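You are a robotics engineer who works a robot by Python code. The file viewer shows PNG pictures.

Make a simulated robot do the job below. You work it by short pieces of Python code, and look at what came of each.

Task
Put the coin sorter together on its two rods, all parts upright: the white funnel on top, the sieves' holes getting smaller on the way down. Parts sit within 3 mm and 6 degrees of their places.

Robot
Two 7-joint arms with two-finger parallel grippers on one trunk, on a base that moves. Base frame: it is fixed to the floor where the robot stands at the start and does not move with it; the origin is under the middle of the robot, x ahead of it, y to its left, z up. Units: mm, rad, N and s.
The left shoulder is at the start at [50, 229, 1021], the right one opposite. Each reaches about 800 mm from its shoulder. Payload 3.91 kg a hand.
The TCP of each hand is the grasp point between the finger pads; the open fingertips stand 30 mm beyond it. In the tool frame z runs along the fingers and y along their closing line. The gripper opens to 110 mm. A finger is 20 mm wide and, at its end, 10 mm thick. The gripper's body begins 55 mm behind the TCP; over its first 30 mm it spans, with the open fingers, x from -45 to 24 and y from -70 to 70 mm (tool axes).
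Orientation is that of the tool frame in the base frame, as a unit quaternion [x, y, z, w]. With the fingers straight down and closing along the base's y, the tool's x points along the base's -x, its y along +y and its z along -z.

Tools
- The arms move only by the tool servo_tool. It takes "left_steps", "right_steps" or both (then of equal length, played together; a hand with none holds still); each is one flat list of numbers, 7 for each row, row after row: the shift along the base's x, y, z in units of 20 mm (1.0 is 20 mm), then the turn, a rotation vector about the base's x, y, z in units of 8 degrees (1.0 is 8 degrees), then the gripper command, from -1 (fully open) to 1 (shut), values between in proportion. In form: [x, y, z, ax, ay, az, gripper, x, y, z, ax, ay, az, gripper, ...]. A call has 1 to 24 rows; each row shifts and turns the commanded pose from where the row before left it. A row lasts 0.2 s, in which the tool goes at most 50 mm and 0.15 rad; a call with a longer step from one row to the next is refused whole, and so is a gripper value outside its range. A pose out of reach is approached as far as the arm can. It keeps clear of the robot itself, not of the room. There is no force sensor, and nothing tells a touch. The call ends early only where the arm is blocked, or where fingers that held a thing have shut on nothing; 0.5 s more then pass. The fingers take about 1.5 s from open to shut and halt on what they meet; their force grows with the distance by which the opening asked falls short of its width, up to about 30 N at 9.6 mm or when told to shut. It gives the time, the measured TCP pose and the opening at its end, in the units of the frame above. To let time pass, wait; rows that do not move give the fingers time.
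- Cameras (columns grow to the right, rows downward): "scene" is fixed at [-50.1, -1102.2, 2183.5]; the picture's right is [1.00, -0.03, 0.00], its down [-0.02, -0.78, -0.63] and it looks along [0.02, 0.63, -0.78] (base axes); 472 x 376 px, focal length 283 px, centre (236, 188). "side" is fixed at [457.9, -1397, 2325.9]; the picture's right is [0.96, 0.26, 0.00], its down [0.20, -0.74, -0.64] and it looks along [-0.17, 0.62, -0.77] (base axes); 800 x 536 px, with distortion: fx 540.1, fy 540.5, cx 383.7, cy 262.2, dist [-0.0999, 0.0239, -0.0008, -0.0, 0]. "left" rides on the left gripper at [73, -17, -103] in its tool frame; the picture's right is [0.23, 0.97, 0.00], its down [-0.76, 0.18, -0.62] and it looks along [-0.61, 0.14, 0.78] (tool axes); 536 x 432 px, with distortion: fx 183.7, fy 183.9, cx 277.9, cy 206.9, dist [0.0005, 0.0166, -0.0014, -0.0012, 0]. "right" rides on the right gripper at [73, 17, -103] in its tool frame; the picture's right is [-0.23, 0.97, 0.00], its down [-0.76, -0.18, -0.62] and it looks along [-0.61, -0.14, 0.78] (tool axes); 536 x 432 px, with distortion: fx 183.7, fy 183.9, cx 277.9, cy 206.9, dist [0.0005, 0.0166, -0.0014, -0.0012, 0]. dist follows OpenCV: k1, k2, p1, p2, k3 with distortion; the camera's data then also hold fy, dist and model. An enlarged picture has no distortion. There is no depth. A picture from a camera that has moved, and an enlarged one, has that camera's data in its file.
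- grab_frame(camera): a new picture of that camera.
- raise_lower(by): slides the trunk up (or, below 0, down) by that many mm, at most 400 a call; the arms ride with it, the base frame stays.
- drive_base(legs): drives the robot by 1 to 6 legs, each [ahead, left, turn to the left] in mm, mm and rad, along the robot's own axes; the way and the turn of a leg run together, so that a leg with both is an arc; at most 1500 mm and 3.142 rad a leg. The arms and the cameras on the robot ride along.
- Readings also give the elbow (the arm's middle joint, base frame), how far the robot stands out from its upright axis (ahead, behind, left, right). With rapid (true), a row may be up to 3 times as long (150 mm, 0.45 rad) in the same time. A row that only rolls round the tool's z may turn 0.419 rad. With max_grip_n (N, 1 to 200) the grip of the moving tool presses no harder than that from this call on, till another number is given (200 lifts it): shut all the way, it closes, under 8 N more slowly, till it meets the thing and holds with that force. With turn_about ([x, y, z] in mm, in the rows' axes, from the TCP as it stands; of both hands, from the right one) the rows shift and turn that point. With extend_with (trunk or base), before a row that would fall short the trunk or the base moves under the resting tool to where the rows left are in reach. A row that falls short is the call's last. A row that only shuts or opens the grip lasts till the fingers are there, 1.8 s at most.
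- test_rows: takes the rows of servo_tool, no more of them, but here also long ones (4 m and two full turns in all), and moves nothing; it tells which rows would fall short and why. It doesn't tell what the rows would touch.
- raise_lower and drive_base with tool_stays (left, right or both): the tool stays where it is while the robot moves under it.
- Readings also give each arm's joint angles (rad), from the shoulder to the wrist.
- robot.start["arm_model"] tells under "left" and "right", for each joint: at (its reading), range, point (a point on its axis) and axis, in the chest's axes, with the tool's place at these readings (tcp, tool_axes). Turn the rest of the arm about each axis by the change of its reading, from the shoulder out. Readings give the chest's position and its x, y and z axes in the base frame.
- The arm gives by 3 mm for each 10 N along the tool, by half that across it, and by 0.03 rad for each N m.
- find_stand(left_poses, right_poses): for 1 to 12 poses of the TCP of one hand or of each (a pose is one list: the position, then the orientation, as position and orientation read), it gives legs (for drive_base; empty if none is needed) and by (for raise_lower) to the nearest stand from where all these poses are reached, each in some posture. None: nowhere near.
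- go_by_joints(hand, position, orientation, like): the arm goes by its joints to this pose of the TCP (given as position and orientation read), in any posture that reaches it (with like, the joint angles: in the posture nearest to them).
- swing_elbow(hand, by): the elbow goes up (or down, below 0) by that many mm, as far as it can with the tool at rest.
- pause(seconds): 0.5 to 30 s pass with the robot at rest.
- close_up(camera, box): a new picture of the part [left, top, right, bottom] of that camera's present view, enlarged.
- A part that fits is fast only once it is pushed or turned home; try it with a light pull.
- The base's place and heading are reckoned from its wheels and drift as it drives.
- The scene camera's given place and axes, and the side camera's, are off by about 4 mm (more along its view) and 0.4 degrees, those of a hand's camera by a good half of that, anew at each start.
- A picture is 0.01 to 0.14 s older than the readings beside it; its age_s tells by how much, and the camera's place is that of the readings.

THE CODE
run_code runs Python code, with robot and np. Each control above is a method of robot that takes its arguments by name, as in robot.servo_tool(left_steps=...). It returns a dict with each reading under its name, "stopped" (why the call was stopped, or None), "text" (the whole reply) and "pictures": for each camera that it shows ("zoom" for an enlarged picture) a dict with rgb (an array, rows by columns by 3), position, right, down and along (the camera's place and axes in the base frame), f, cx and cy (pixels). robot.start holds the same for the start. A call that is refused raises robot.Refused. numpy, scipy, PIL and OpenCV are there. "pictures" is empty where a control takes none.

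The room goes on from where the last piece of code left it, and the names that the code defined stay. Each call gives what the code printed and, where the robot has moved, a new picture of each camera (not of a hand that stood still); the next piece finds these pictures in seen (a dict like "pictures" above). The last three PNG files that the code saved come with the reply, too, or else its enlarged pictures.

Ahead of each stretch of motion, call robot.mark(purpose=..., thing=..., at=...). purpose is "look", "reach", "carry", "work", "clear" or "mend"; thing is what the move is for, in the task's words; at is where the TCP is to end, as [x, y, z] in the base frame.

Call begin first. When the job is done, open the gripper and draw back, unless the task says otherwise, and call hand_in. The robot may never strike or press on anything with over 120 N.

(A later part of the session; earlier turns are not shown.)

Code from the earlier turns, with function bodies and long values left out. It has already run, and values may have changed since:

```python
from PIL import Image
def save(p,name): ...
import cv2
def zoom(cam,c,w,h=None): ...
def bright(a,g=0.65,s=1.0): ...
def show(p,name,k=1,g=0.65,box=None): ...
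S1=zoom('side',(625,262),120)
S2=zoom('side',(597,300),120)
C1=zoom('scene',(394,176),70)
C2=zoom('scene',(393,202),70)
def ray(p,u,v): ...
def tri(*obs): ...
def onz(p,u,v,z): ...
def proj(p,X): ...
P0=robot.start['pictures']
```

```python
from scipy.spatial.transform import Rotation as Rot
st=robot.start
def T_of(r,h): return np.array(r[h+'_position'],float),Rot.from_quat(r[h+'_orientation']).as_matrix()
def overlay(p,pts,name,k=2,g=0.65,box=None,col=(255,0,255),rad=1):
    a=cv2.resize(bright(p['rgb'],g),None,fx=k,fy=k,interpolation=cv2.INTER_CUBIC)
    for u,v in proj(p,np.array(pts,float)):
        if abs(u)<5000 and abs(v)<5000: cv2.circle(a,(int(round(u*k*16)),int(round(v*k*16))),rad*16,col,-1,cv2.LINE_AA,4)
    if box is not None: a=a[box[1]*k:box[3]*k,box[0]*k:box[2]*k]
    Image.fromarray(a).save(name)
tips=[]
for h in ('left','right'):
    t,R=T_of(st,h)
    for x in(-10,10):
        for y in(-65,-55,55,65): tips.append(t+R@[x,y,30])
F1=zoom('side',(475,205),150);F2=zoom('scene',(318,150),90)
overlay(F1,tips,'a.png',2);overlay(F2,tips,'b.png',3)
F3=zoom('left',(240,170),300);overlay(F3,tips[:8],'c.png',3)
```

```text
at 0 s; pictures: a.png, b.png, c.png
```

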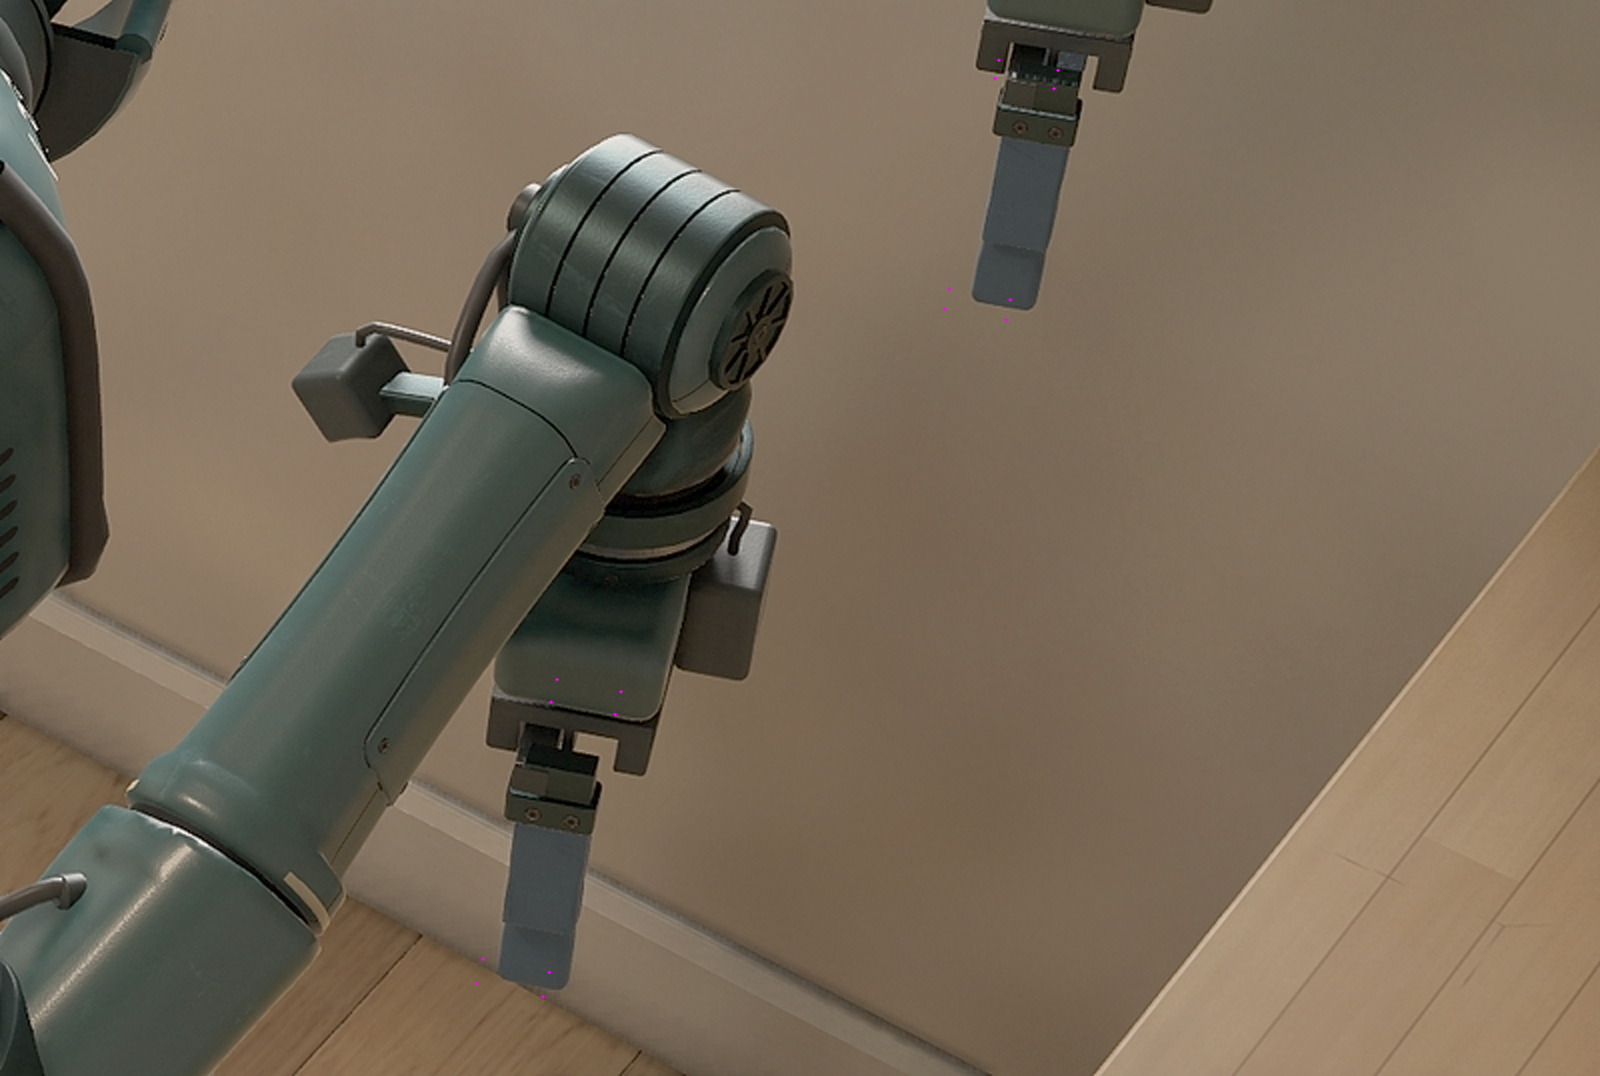

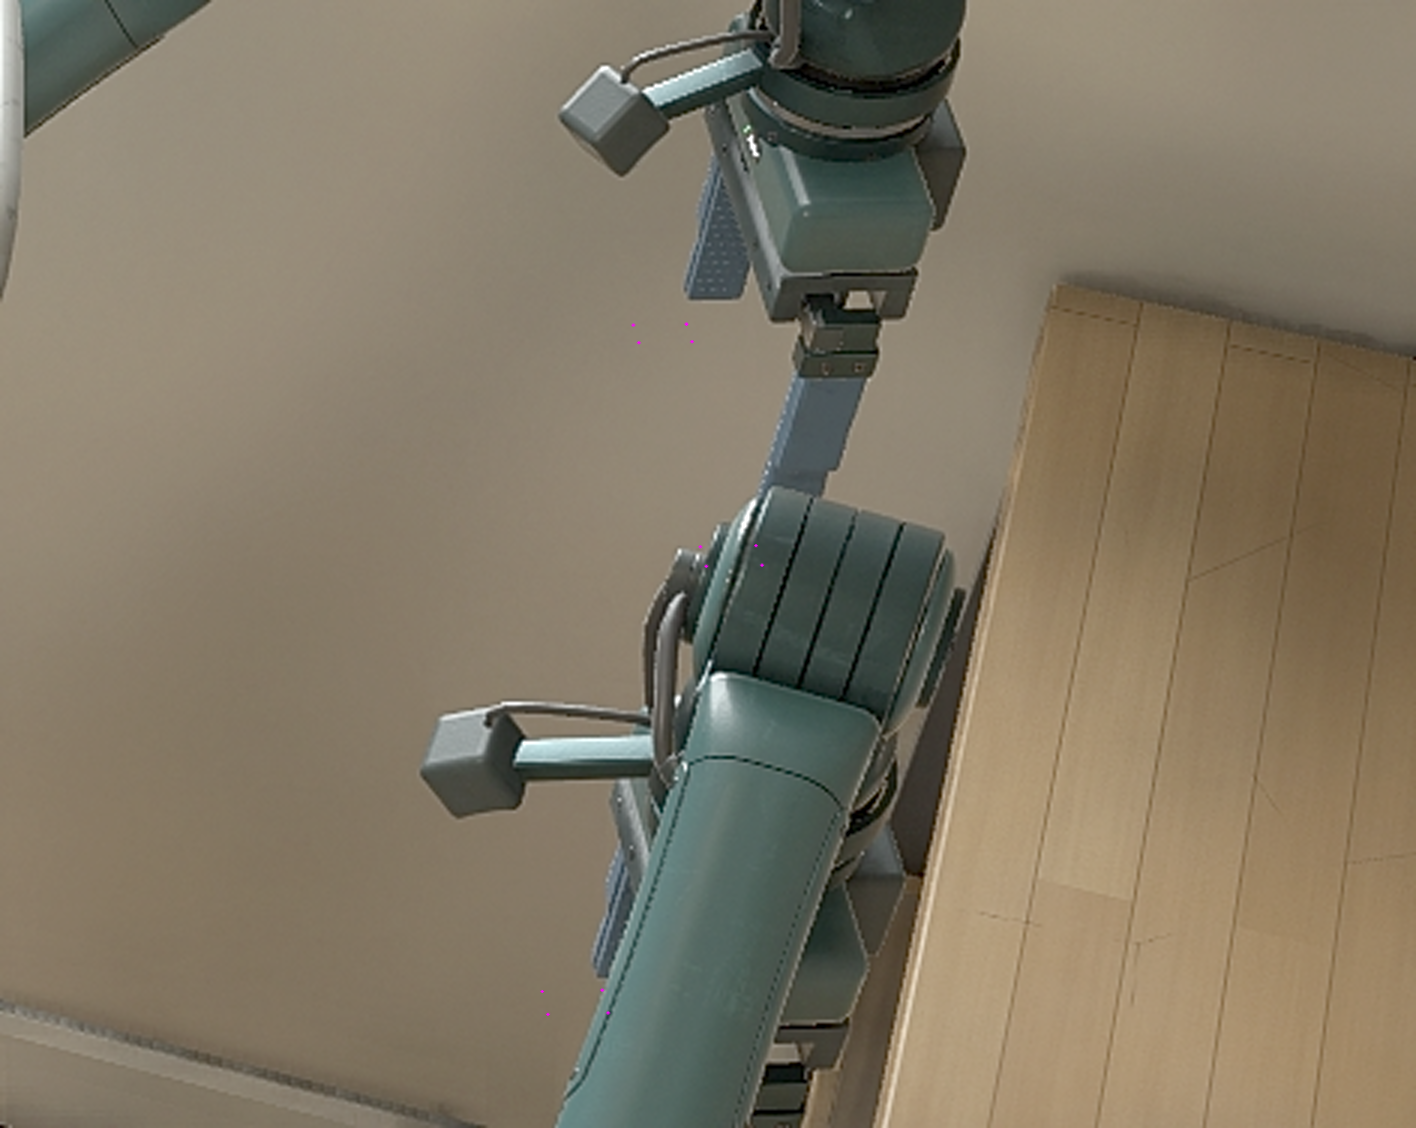

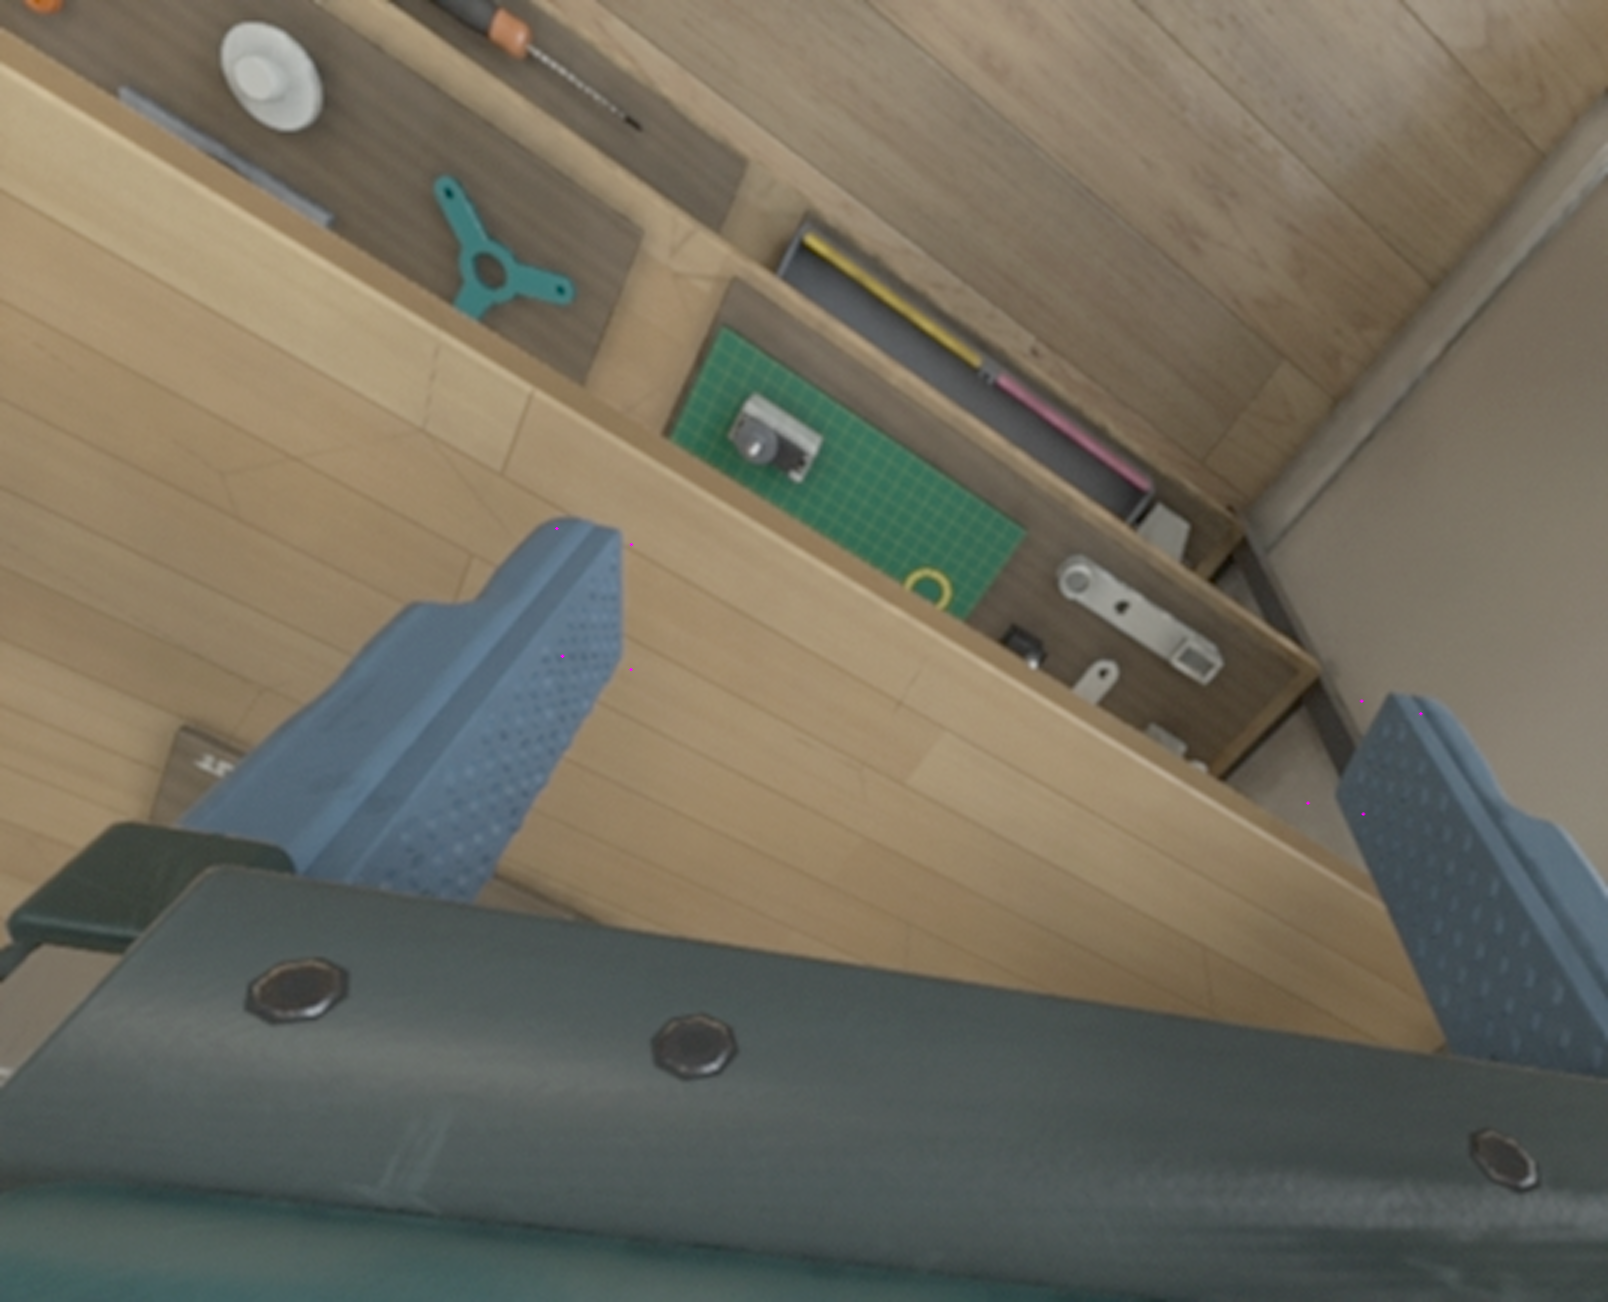

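```python
from scipy.optimize import least_squares
def corr(p,x):
    q=dict(p);R=Rot.from_rotvec(x[3:]).as_matrix()
    q['position']=p['position']+x[:3]
    M=np.c_[p['right'],p['down'],p['along']];U,_,V=np.linalg.svd(M);M=R@U@V
    q['right'],q['down'],q['along']=M.T
    return q
ties={}
for n,a,b in [('matFL',(614,78),(399,153)),('matFR',(1372,457),(1166,355)),('ylug',(619,397),(568,455)),('blug',(1011,601),(972,567)),('rodL',(772,338),(836,392)),('rodR',(600,566),(812,648)),('rodRb',(466,838),(641,905)),('baseA',(492,492),(497,571)),('baseB',(826,668),(848,668)),('baseC',(607,977),(815,1008)),('baseD',(262,787),(449,900)),('yc',(704,328),(588,371)),('bc',(1060,511),(954,471))]:
    ties[n]=((S1,a[0]/2,a[1]/2),(C1,b[0]/3,b[1]/3))
for n,a,b in [('wlugN',(429,672),(489,787)),('wlugF',(617,427),(527,506)),('rlugN',(840,915),(935,925)),('rlugF',(968,628),(901,622)),('rc',(893,794),(905,793)),('wc',(514,571),(495,665)),('matNL',(133,643),(207,826))]:
    ties[n]=((S2,a[0]/2,a[1]/2),(C2,b[0]/3,b[1]/3))
ties['scr']=((F1,1392/2,878/2),(F2,1030/3,921/3))
ties['scr2']=((F1,1501/2,928/2),(F2,1138/3,944/3))
ties['bNR']=((P0['side'],403,381),(P0['scene'],308,285))
ties['bFL']=((P0['side'],567,176),(F2,1056/3,284/3))
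tl,Rl=T_of(st,'left');tr,Rr=T_of(st,'right')
def res(x,out=False):
    xs,xc=x[:6],x[6:];r=[];X={}
    for n,(a,b) in ties.items():
        pa,pb=corr(a[0],xs),corr(b[0],xc)
        o1,d1=ray(pa,*a[1:]);o2,d2=ray(pb,*b[1:]);c=np.cross(d1,d2)
        r.append((o1-o2)@c/np.linalg.norm(c)/(5 if n[0:2] in('bN','bF') else .6));X[n]=tri((pa,*a[1:]),(pb,*b[1:]))[0]
    for g in (['ylug','blug','wlugN','rlugN'],['yc','bc','rc'],['matFL','matFR','matNL']):
        z=np.array([X[n][2] for n in g]);r+=list((z-z.mean())/1.0)
    r+=list((proj(corr(F1,xs),tl+Rl@[0,-64.5,29.5])[0]-np.array([1003,305.5])/2)/2)
    r+=list((proj(corr(F1,xs),tr+Rr@[0,-64.5,29.5])[0]-np.array([532,985])/2)/2)
    r+=list((proj(corr(F2,xc),tl+Rl@[0,55,30])[0]-np.array([714,299])/3)/1.2)
    for y in(xs,xc): r+=list(y[:3]/4)+list(y[3:]/.007)
    return X if out else np.array(r)
s=least_squares(res,np.zeros(12),x_scale=[1,1,1,.001,.001,.001]*2);print(s.x[:3],np.degrees(s.x[3:6]),s.x[6:9],np.degrees(s.x[9:]));print(s.fun)
XS,XC=s.x[:6],s.x[6:]
X=res(s.x,True)
for n in X:print(n,X[n])
Z=zoom('side',(420,240),400);Z2=zoom('scene',(280,180),230)
print('knee',tri((corr(Z,XS),345,441),(corr(Z2,XC),620/3,320)))
print('toe',onz(corr(Z,XS),303,498,10))
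```

```text
[0.69 0.39 3.  ] [-0.16  0.23  0.13] [-0.05 -0.46 -5.87] [-0.23  0.65  0.12]
[-0.17  0.82 -0.2  -0.29  0.52  0.35  0.71 -1.03 -0.71  0.11  0.82 -0.6  -0.63 -0.1   0.13  0.82 -0.68  0.53  0.22 -1.69  0.35  0.89 -0.16 -0.84
  0.19 -0.15  0.   -0.04 -0.98  0.16  0.83  0.06  0.44 -0.5  -0.56  0.33  0.72 -0.29 -0.16  0.2   0.17  0.1   0.75 -0.4   0.57  0.33 -0.01 -0.12
 -1.47 -0.56  1.63  0.3 ]
matFL [936.13 234.27 806.83]
matFR [1150.82  133.22  807.21]
ylug [932.9   84.95 821.77]
blug [1041.05   34.44  821.43]
rodL [938.     8.01 933.96]
rodR [892.24 -89.74 935.72]
rodRb [893.32 -90.1  817.18]
baseA [899.81  45.35 813.22]
baseB [991.66   0.43 815.43]
baseC [ 931.97 -127.58  814.72]
baseD [838.32 -84.99 815.47]
yc [961.02 131.3  809.9 ]
bc [1059.97   83.28  811.03]
wlugN [ 789.55 -234.25  821.58]
wlugF [ 835.34 -136.87  820.23]
rlugN [ 895.9  -283.71  821.54]
rlugF [ 927.89 -181.02  820.  ]
rc [ 911.67 -234.14  811.71]
wc [ 812.48 -185.94  810.71]
matNL [ 715.44 -234.23  806.26]
scr [630.55  98.43 798.82]
scr2 [670.7   83.12 799.96]
bNR [ 300.34 -620.14  793.52]
bFL [749.85 507.8  788.2 ]
knee (array([ 160.62, -191.64,  401.93]), [2.2, 2.2])
toe [  42.3  -133.49   10.  ]
at 0 s; pictures: 013_zoom.png, 014_zoom.png
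```

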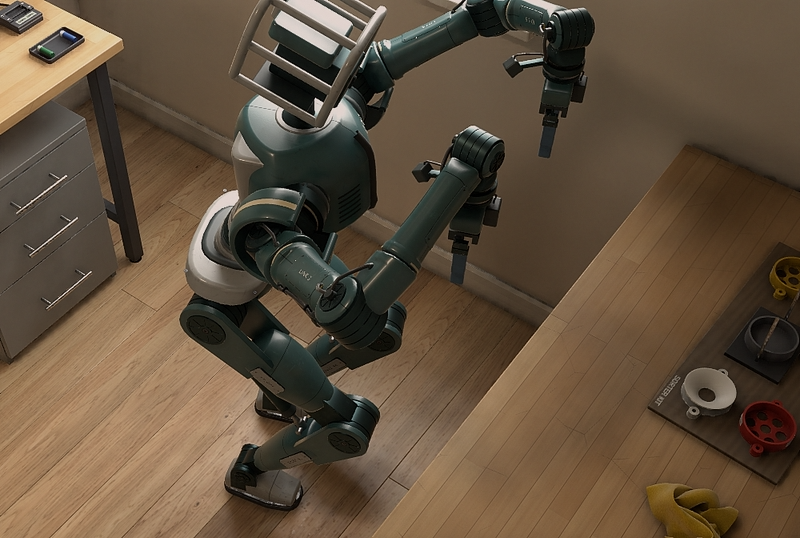

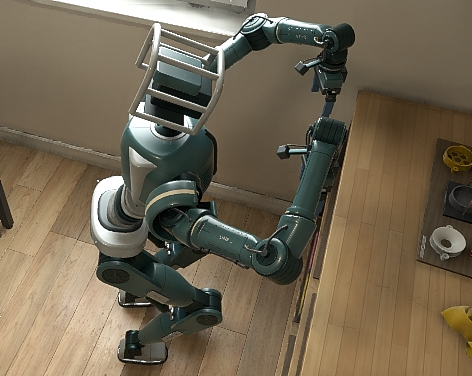

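```python
hip=tri((corr(Z,XS),205,330),(corr(Z2,XC),345/3,830/3));ank=tri((corr(Z,XS),255,467),(corr(Z2,XC),410/3,1040/3));print(hip,ank)
def Rtool(az):
    a=np.radians(az);x=np.array([np.cos(a),np.sin(a),0]);z=np.array([0,0,-1.]);return np.c_[x,np.cross(z,x),z]
def quat(az): return list(Rot.from_matrix(Rtool(az)).as_quat())
sites={'red':(912,-232,252.7),'yel':(961,131,239),'blue':(1060,84,249),'white':(812,-186,245),'base':(915,-41,245)}
poses=[[x,y,z]+quat(a) for x,y,a in sites.values() for z in(840,1000)]
r=robot.find_stand(left_poses=poses);print(r['text'])
AM=st['arm_model']['left']
def fk(q,AM=AM):
    R=np.eye(3);t=np.zeros(3);pts=[]
    for qi,a,p,ax in zip(q,AM['at'],AM['point'],AM['axis']):
        p=np.array(p);pts.append(R@p+t);Ri=Rot.from_rotvec(np.array(ax)/np.linalg.norm(ax)*(qi-a)).as_matrix()
        t=R@(p-Ri@p)+t;R=R@Ri
    return R@np.array(AM['tcp'])+t,R@np.array(AM['tool_axes']).T,pts
nb=np.array([.928,-.372]);tb=np.array([.372,.928])
H=hip[0][[0,2]];A=ank[0][[0,2]];K=np.array([160.6,402]);l1=np.linalg.norm(H-K);l2=np.linalg.norm(K-A)
for by in(0,50,100,130,160,200):
    k=least_squares(lambda k:[np.linalg.norm(H+[0,by]-k)-l1,np.linalg.norm(k-A)-l2],K).x;print(by,k)
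# lower shelves' front edge
print([ (np.round(onz(P0['right'],u,v,z)[:2]@nb)) for u,v,z in[(76,127,800),(530,186,800)]])
sh=tri((P0['right'],450,145),(P0['left'],338,174));print(sh,sh[0][:2]@nb)
sh=tri((P0['right'],255,135),(P0['left'],140,61));print(sh,sh[0][:2]@nb)
```

```text
(array([-134.76, -181.2 ,  676.77]), [0.8, 0.8]) (array([ -80.28, -138.1 ,  102.12]), [6.0, 6.0])
legs: [[300.0, 225.0, 0.0], [0.0, 0.0, -1.571]]
by: 100.0
0 [160.6 402. ]
50 [131.17 423.43]
100 [ 94.43 444.8 ]
130 [ 67.01 457.45]
160 [ 32.74 469.78]
200 [-40.01 484.65]
[np.float64(512.0), np.float64(498.0)]
(array([756.3 , 491.9 , 374.39]), [5.3, 5.3]) 518.8578441282765
(array([ 489.47, -333.21,  459.78]), [1.4, 1.4]) 578.1807000915443
at 0 s; pictures: scene, side
```

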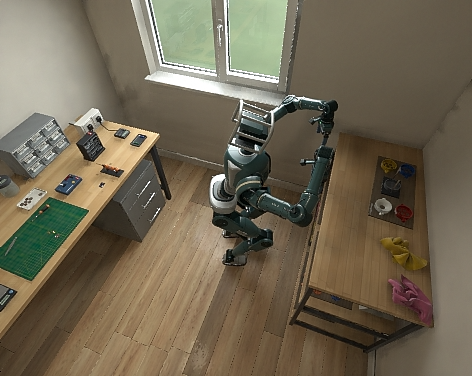

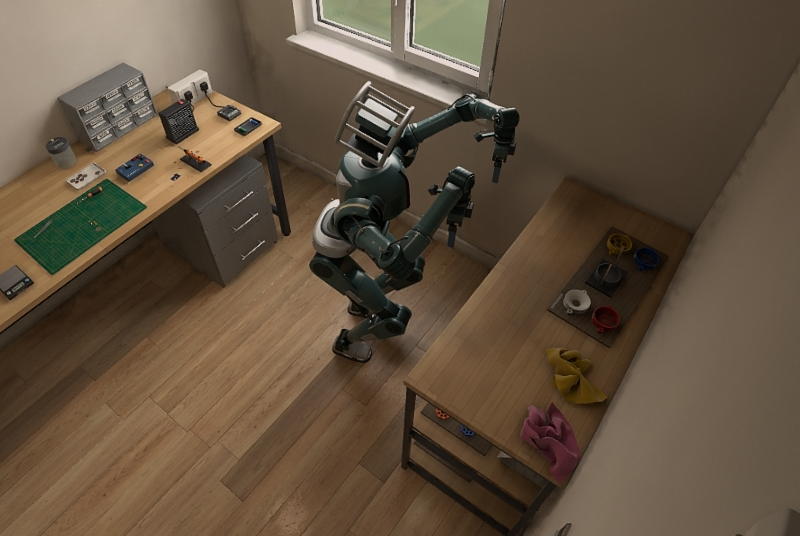

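```python
def rectify(p,c,z,half=60,s=6,az=0):
    n=int(2*half*s);g=(np.arange(n)+.5)/s-half
    a=np.radians(az);e1=np.array([np.cos(a),np.sin(a)]);e2=np.array([np.sin(a),-np.cos(a)])
    U,V=np.meshgrid(g,g);xy=np.array(c[:2])+U.reshape(-1,1)*e1+V.reshape(-1,1)*e2
    uv=proj(p,np.c_[xy,np.full(len(xy),z)]).astype(np.float32).reshape(n,n,2)-.5
    return cv2.remap(p['rgb'],uv[...,0],uv[...,1],cv2.INTER_CUBIC)
ims=[]
for n,p in(('rc',S2),('yc',S1),('bc',S1)):
    q=corr(p,XS);c=onz(q,*ties[n][0][1:],810);a=bright(rectify(q,c,810,20,12),.5)
    for d in(18,20,22,24): cv2.ellipse(a,(240,240),(d*6,d*6),0,-10,10,(255,255,255),1);cv2.ellipse(a,(240,240),(d*6,d*6),0,170,190,(255,255,255),1)
    ims.append(a)
Image.fromarray(np.hstack(ims)).save('a.png')
```

```text
at 0 s; pictures: a.png
```

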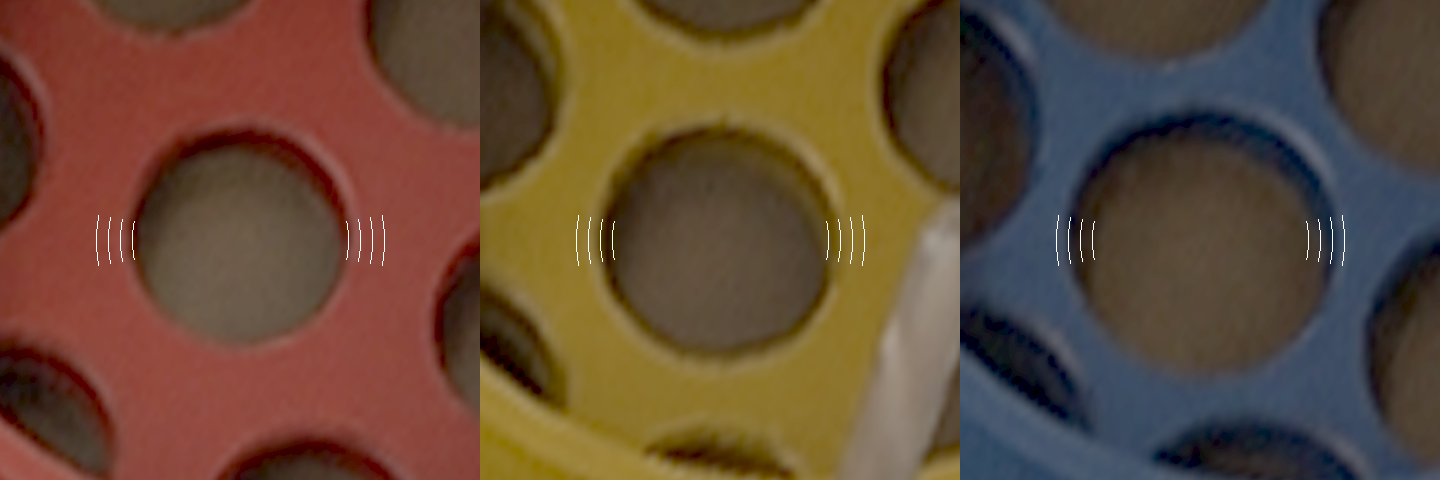

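```python
th=np.radians(-67);d=np.array([262,103.])
c,s_=np.cos(-th/2),np.sin(-th/2);leg=(th/2)/np.sin(th/2)*np.array([[c,-s_],[s_,c]])@d;print(leg)
robot.mark(purpose='reach',thing='red sieve',at=[912,-232,840])
r=robot.raise_lower(by=120);print(r['stopped'])
r=robot.drive_base(legs=[[float(leg[0]),float(leg[1]),float(th)]]);print(r['text']);last=r
```

```text
[171.22 244.17]
None
clock: 5.5
left_position: [532.0, -272.6, 1232.2]
left_orientation: [0.558, 0.83, 0.0, 0.0]
left_finger_gap: 109.9
left_joint angles: [2.079, 0.401, -1.408, 1.33, -1.166, 2.011, -2.082]
left_elbow: [684.1, -50.4, 1287.7]
right_position: [201.8, -307.2, 1219.5]
right_orientation: [0.558, 0.83, 0.0, 0.0]
right_finger_gap: 110.0
right_joint angles: [2.18, 0.834, -1.436, 1.805, -0.99, 2.012, -2.007]
right_elbow: [-63.4, -278.5, 1271.1]
trunk travel left (down, up): [-362.0, 141.0]
robot x, y, heading: [261.5, 105.6, -1.189]
stands out: [498.0, 295.0, 399.0, 511.0]
chest position: [262.9, 105.8, 1141.1]
chest axes: [[0.3764, -0.9265, 0.0001], [0.9265, 0.3764, 0.0003], [-0.0004, 0.0, 1.0]]
at 5 s; pictures: scene, right, left, side
```

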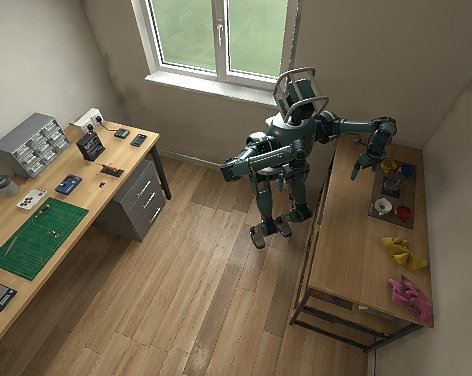

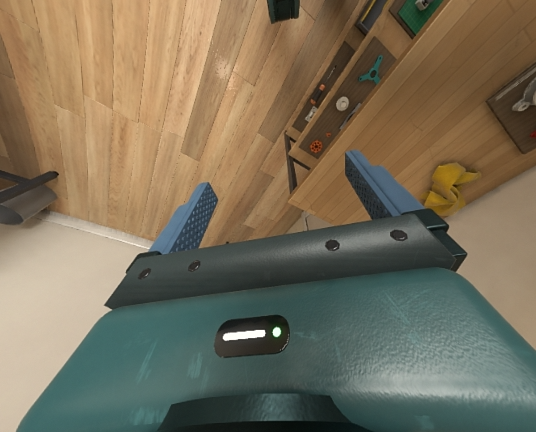

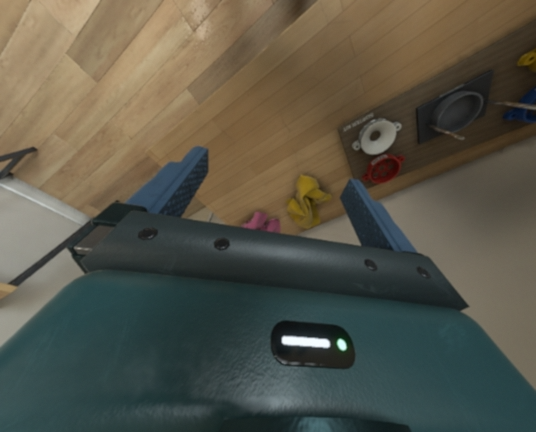

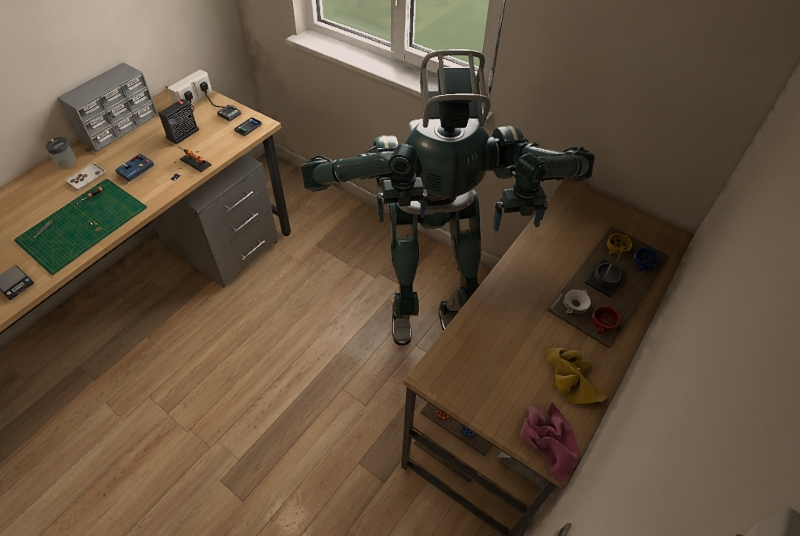

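```python
R1=last
L1=zoom('left',(435,125),200);L1a=zoom('left',(385,150),100);L1b=zoom('left',(475,110),120)
F4=zoom('side',(520,205),134);F5=zoom('scene',(368,165),79)
def tipsof(r,h='left'):
    t,R=T_of(r,h);g=r[h+'_finger_gap']/2
    return [t+R@[x,y,30] for x in(-10,10) for y in(-g-10,-g,g,g+10)]
overlay(L1,list(X.values()),'a.png',3,rad=3)
overlay(corr(F4,XS),tipsof(R1),'b.png',2,rad=2);overlay(corr(F5,XC),tipsof(R1),'c.png',3,rad=2)
print({k:v for k,v in L1.items() if k!='rgb'}); print(R1['left_orientation'],R1['left_position'],R1['left_joint angles'])
```

```text
{'position': array([ 488.2, -210.5, 1335.2]), 'right': array([ 0.82,  0.58, -0.  ]), 'down': array([ 0.45, -0.64,  0.62]), 'along': array([ 0.36, -0.51, -0.78]), 'f': 501.3, 'cx': -143.7, 'cy': 436.0, 'age_s': 0.106}
[0.558, 0.83, 0.0, 0.0] [532.0, -272.6, 1232.2] [2.079, 0.401, -1.408, 1.33, -1.166, 2.011, -2.082]
at 5 s; pictures: a.png, b.png, c.png
```

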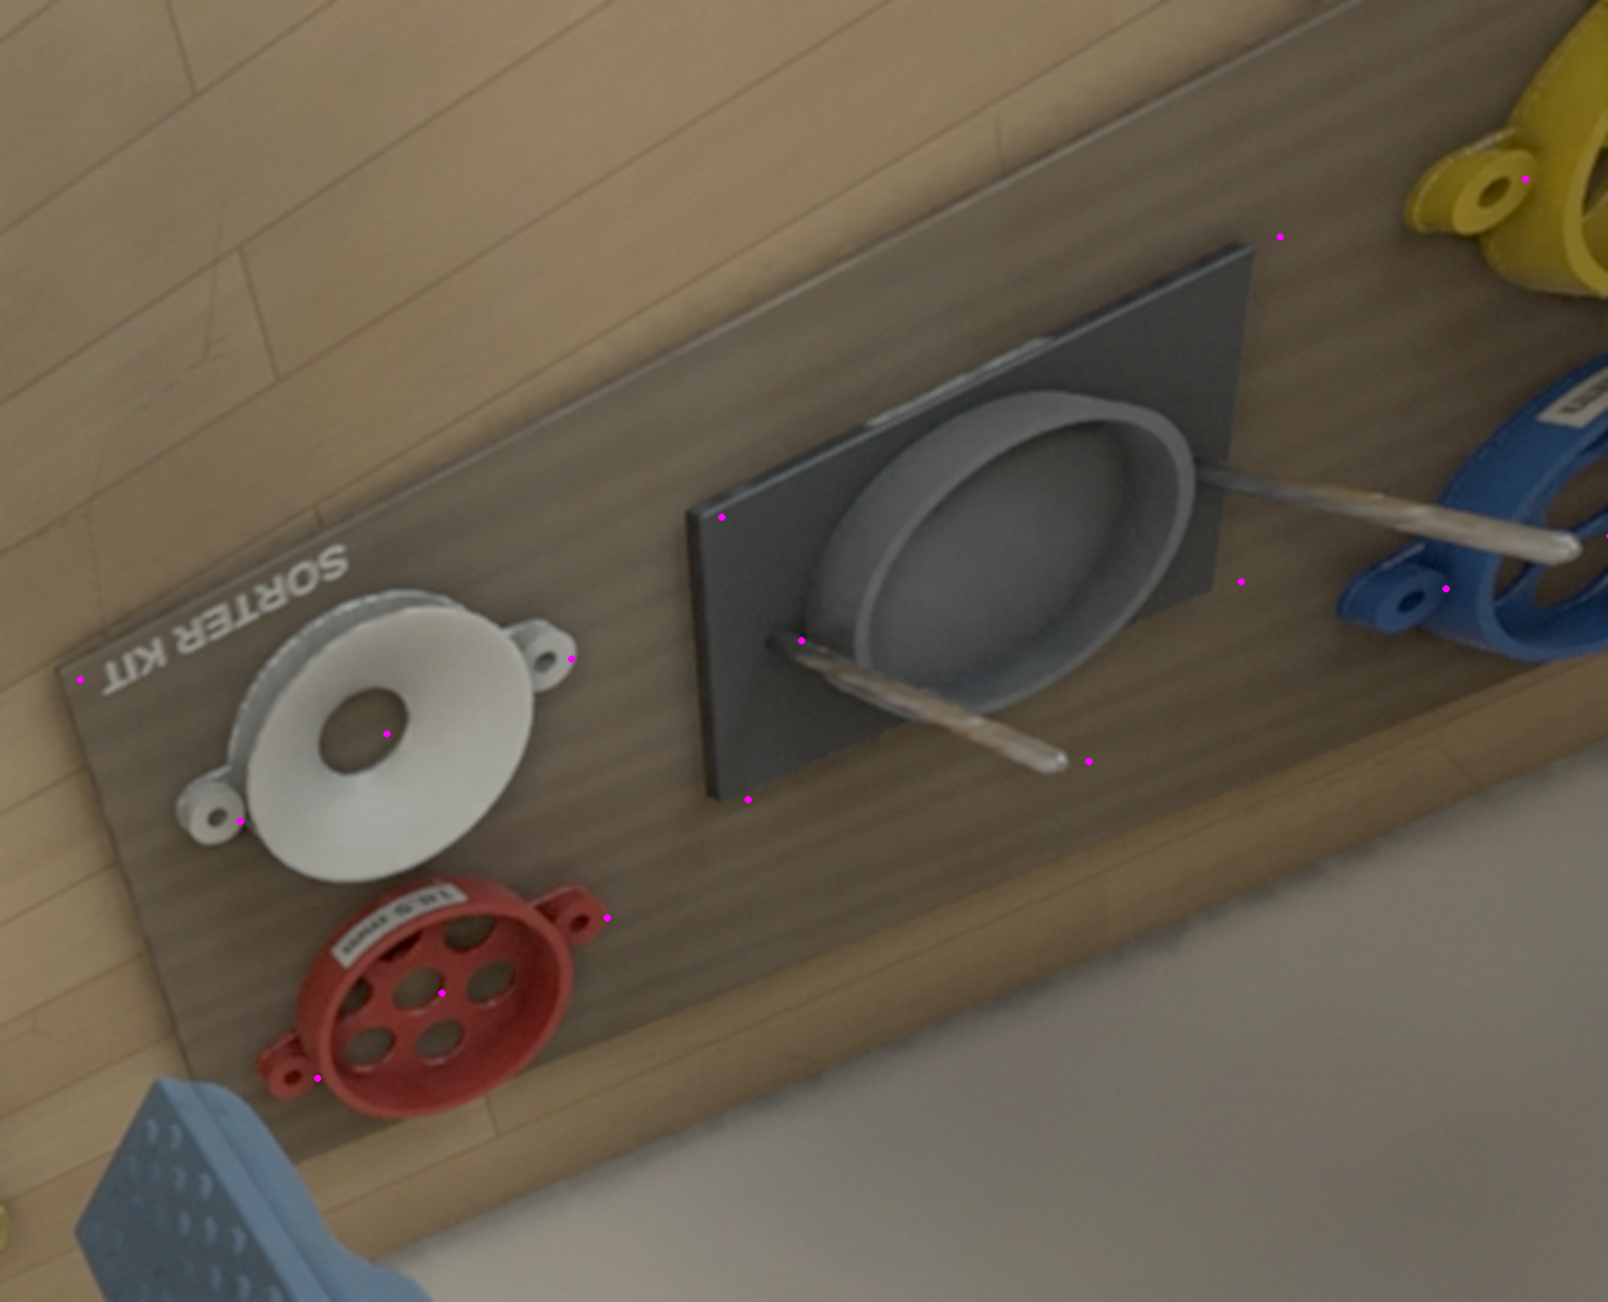

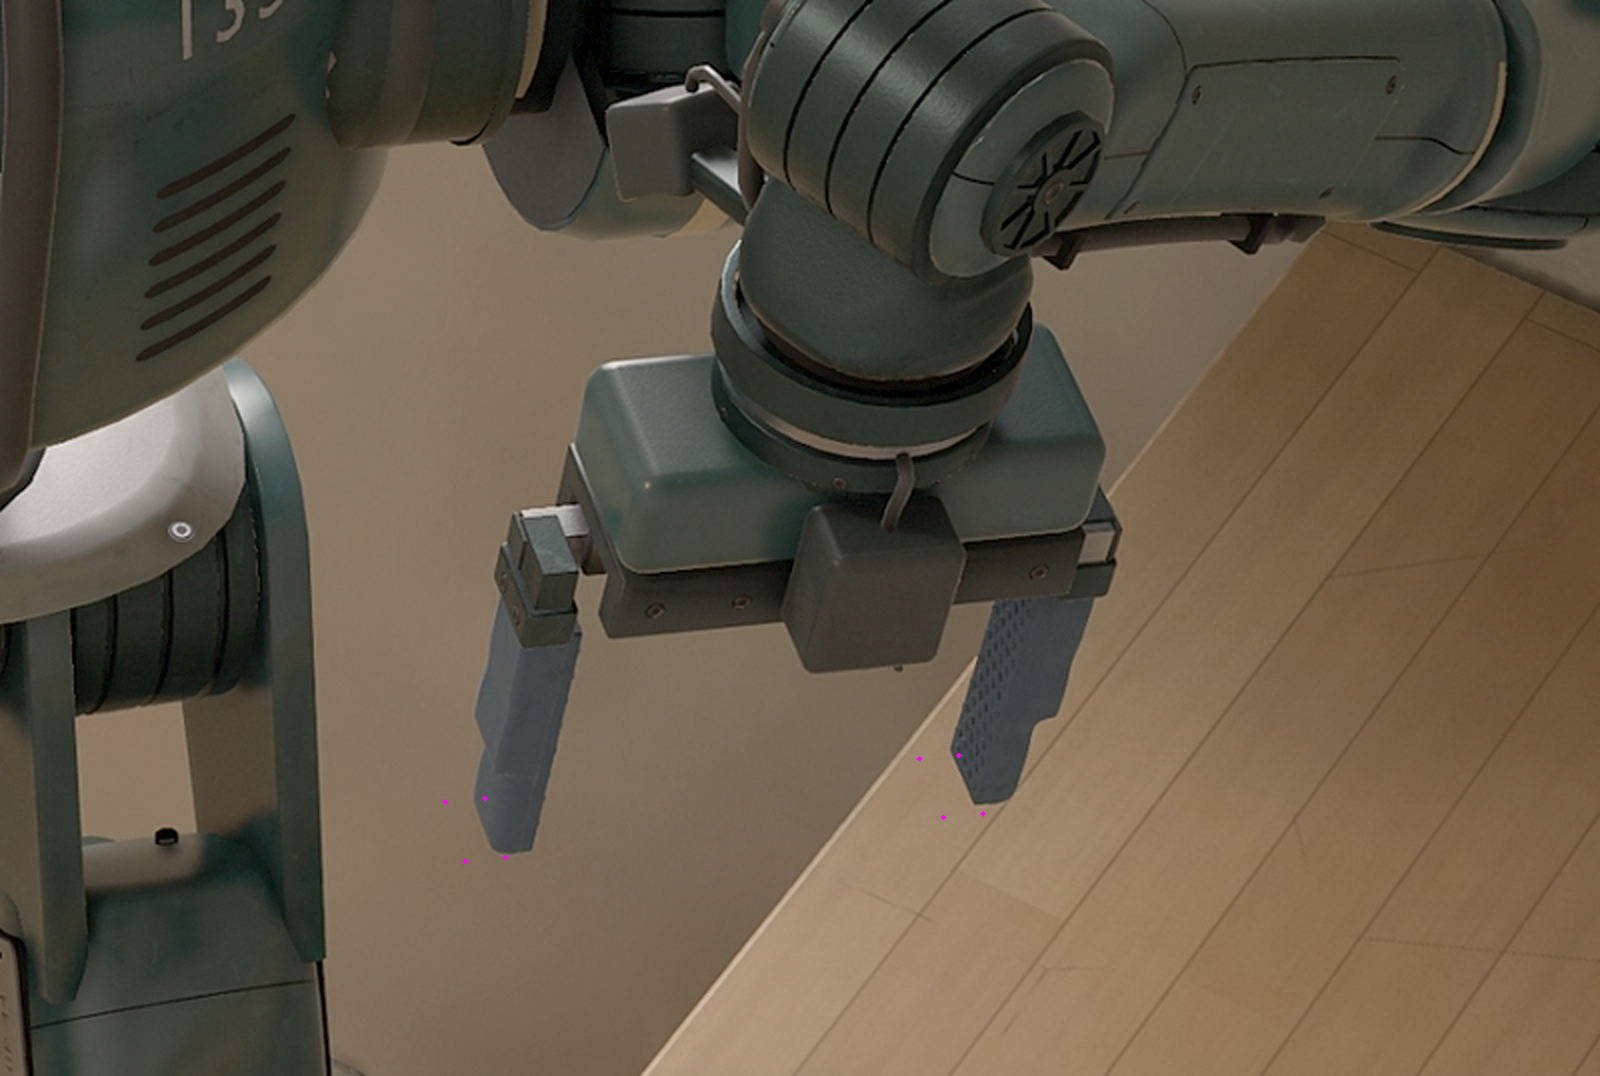

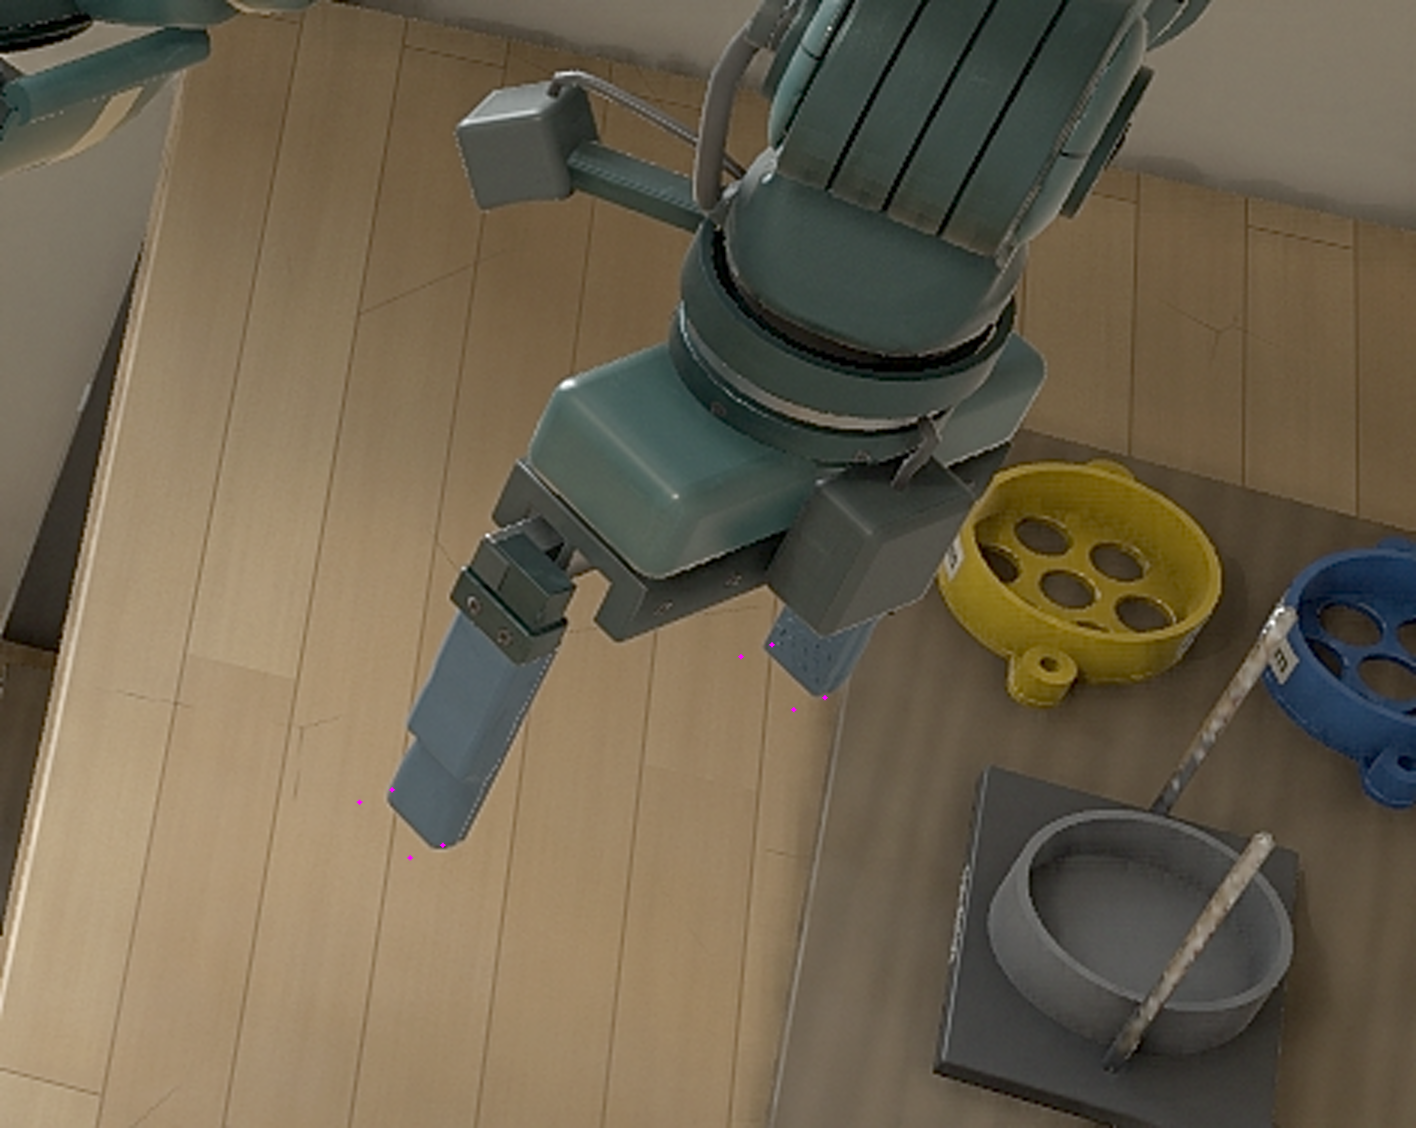

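```python
lobs={'matNL':(58,668),'wlugN':(217,817),'wlugF':(546,659),'wc':(364,731),'rlugN':(293,1076),'rlugF':(579,921),'rc':(419,990),'baseD':(702,516),'baseA':(1254,249),'baseC':(721,799),'baseB':(1212,590),'rodR':(1062,764),'rodL':(1573,550),'rodRb':(776,640),'ylug':(1495,193),'blug':(1412,600)}
tipobs=[(F4,2,[10,55,30],(951,750)),(F4,2,[-10,55,30],(974,804)),(F4,2,[-10,-55,30],(533,850)),(F5,3,[10,55,30],(765,647)),(F5,3,[-10,55,30],(815,696)),(F5,3,[-10,-55,30],(465,838))]
tl,Rl=T_of(R1,'left')
def res2(x,out=False):
    xs,xc,xl=x[:6],x[6:12],x[12:];r=[];X={}
    for n,(a,b) in ties.items():
        if n in('bNR','bFL'):continue
        ob=[(corr(a[0],xs),*a[1:]),(corr(b[0],xc),*b[1:])]
        if n in lobs: ob.append((corr(L1,xl),lobs[n][0]/3,lobs[n][1]/3))
        X[n]=tri(*ob)[0]
        for o in ob: r+=list(proj(o[0],X[n])[0]-o[1:])
    for g in (['ylug','blug','wlugN','rlugN'],['yc','bc','rc'],['matFL','matFR','matNL']):
        z=np.array([X[n][2] for n in g]);r+=list((z-z.mean())/1.0)
    for p,k,a,uv in tipobs: r+=list((proj(corr(p,xs if k==2 else xc),tl+Rl@a)[0]-np.array(uv)/k)/2)
    for y in(xs,xc): r+=list(y[:3]/10)+list(y[3:]/.008)
    r+=list(xl[:3]/3)+list(xl[3:]/.004)
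    return X if out else np.array(r)
s=least_squares(res2,np.r_[XS,XC,np.zeros(6)],x_scale=[1,1,1,.001,.001,.001]*3);print(s.x.reshape(3,6)*[1,1,1,57.3,57.3,57.3],s.fun.std())
XS,XC=s.x[:6],s.x[6:12];X=res2(s.x,True)
for n in X:print(n,X[n])
for a,b in(('rlugN','rlugF'),('wlugN','wlugF'),('rodR','rodL'),('ylug','yc'),('blug','bc')):
    d=X[a]-X[b];print(a,(X[a]+X[b])/2,np.linalg.norm(d[:2]),np.degrees(np.arctan2(d[1],d[0]))%360)
```

```text
[[-9.59 -0.52 -1.54 -0.12  0.43 -0.27]
 [-7.53  2.41 -4.98 -0.24  0.91 -0.3 ]
 [-0.47 -1.92 -2.15 -0.12  0.    0.32]] 0.40863522919405304
matFL [930.74 227.56 805.16]
matFR [1144.09  124.86  804.99]
ylug [926.1   77.6  821.04]
blug [1033.8    26.87  819.71]
rodL [931.02   0.71 933.04]
rodR [885.52 -95.02 933.58]
rodRb [885.97 -95.34 814.75]
baseA [892.63  37.88 813.28]
baseB [984.4  -6.5 813.8]
baseC [ 924.16 -133.23  812.29]
baseD [831.38 -89.69 813.44]
yc [954.83 124.53 808.18]
bc [1053.15   75.75  809.07]
wlugN [ 781.15 -239.16  820.5 ]
wlugF [ 827.23 -142.73  819.41]
rlugN [ 886.97 -289.25  820.05]
rlugF [ 918.91 -188.03  819.61]
rc [ 903.48 -239.21  809.31]
wc [ 804.36 -191.06  809.52]
matNL [ 707.24 -237.71  804.14]
scr [624.94  94.66 797.79]
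scr2 [664.9   79.01 798.86]
rlugN [ 902.94 -238.64  819.83] 106.1437080250697 252.49008019011796
wlugN [ 804.19 -190.94  819.95] 106.87121550418348 244.46050117559545
rodR [908.27 -47.15 933.31] 105.99745863228446 244.57796865390114
ylug [940.46 101.07 814.61] 55.02527795912527 238.52398706699006
blug [1043.47   51.31  814.39] 52.568128918427746 248.40450566325737
at 5 s; pictures: none, as the robot has not moved
```

```python
def azof(R): return np.degrees(np.arctan2(R[1,0],R[0,0]))%360
def ease(n,ramp=3):
    v=np.array([min(1,(i+1)/(ramp+1),(n-i)/(ramp+1)) for i in range(n)]);return np.cumsum(v)/v.sum()
def bez(P,s):
    P=[np.array(p,float) for p in P]
    u=np.linspace(0,1,400)[:,None];Q=[p[None]+0*u for p in P]
    while len(Q)>1: Q=[a*(1-u)+b*u for a,b in zip(Q[:-1],Q[1:])]
    Q=Q[0];L=np.r_[0,np.cumsum(np.linalg.norm(np.diff(Q,axis=0),axis=1))]+1e-9*np.arange(400)
    return np.c_[[np.interp(s*L[-1],L,Q[:,i]) for i in range(3)]].T
def rows_from(p0,R0,Ps,Rs,gs):
    out=[];p,R=np.array(p0,float),R0
    if np.isscalar(gs): gs=[gs]*len(Ps)
    for p1,R1_,g in zip(Ps,Rs,gs):
        out+=list((p1-p)/20)+list(np.degrees(Rot.from_matrix(R1_@R.T).as_rotvec())/8)+[g];p,R=p1,R1_
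    return [float(v) for v in out]
def slerp(Ra,Rb,s):
    w=Rot.from_matrix(Rb@Ra.T).as_rotvec();return [Rot.from_rotvec(w*k).as_matrix()@Ra for k in s]
p0,R0=T_of(last,'left')
sites={'red':(903,-239,252.5),'yel':(954.5,123.5,238.5),'blue':(1053.2,76,248.4),'white':(804.2,-191,244.5),'base':(908.3,-47.2,244.6)}
seq=[]
for n in('red','yel','blue','white'):
    for m in(n,'base'):
        x,y,a=sites[m];seq+=[(np.array([x,y,z]),Rtool(a)) for z in(990,838 if m!='base' else 865,990)]
print(robot.test_rows(left_steps=rows_from(p0,R0,[a for a,b in seq],[b for a,b in seq],-1))['text'])
s_=ease(20);Ps=bez([p0,[880,-245,1150],[903,-239,985]],s_);Rs=slerp(R0,Rtool(252.5),s_)
rows=rows_from(p0,R0,Ps,Rs,-1);print(np.array(rows).reshape(-1,7)[8]);print(robot.test_rows(left_steps=rows)['text'])
```

```text
every row is in reach
[ 1.27  0.11 -0.55  0.    0.    1.03 -1.  ]
every row is in reach
at 5 s; pictures: scene, side
```

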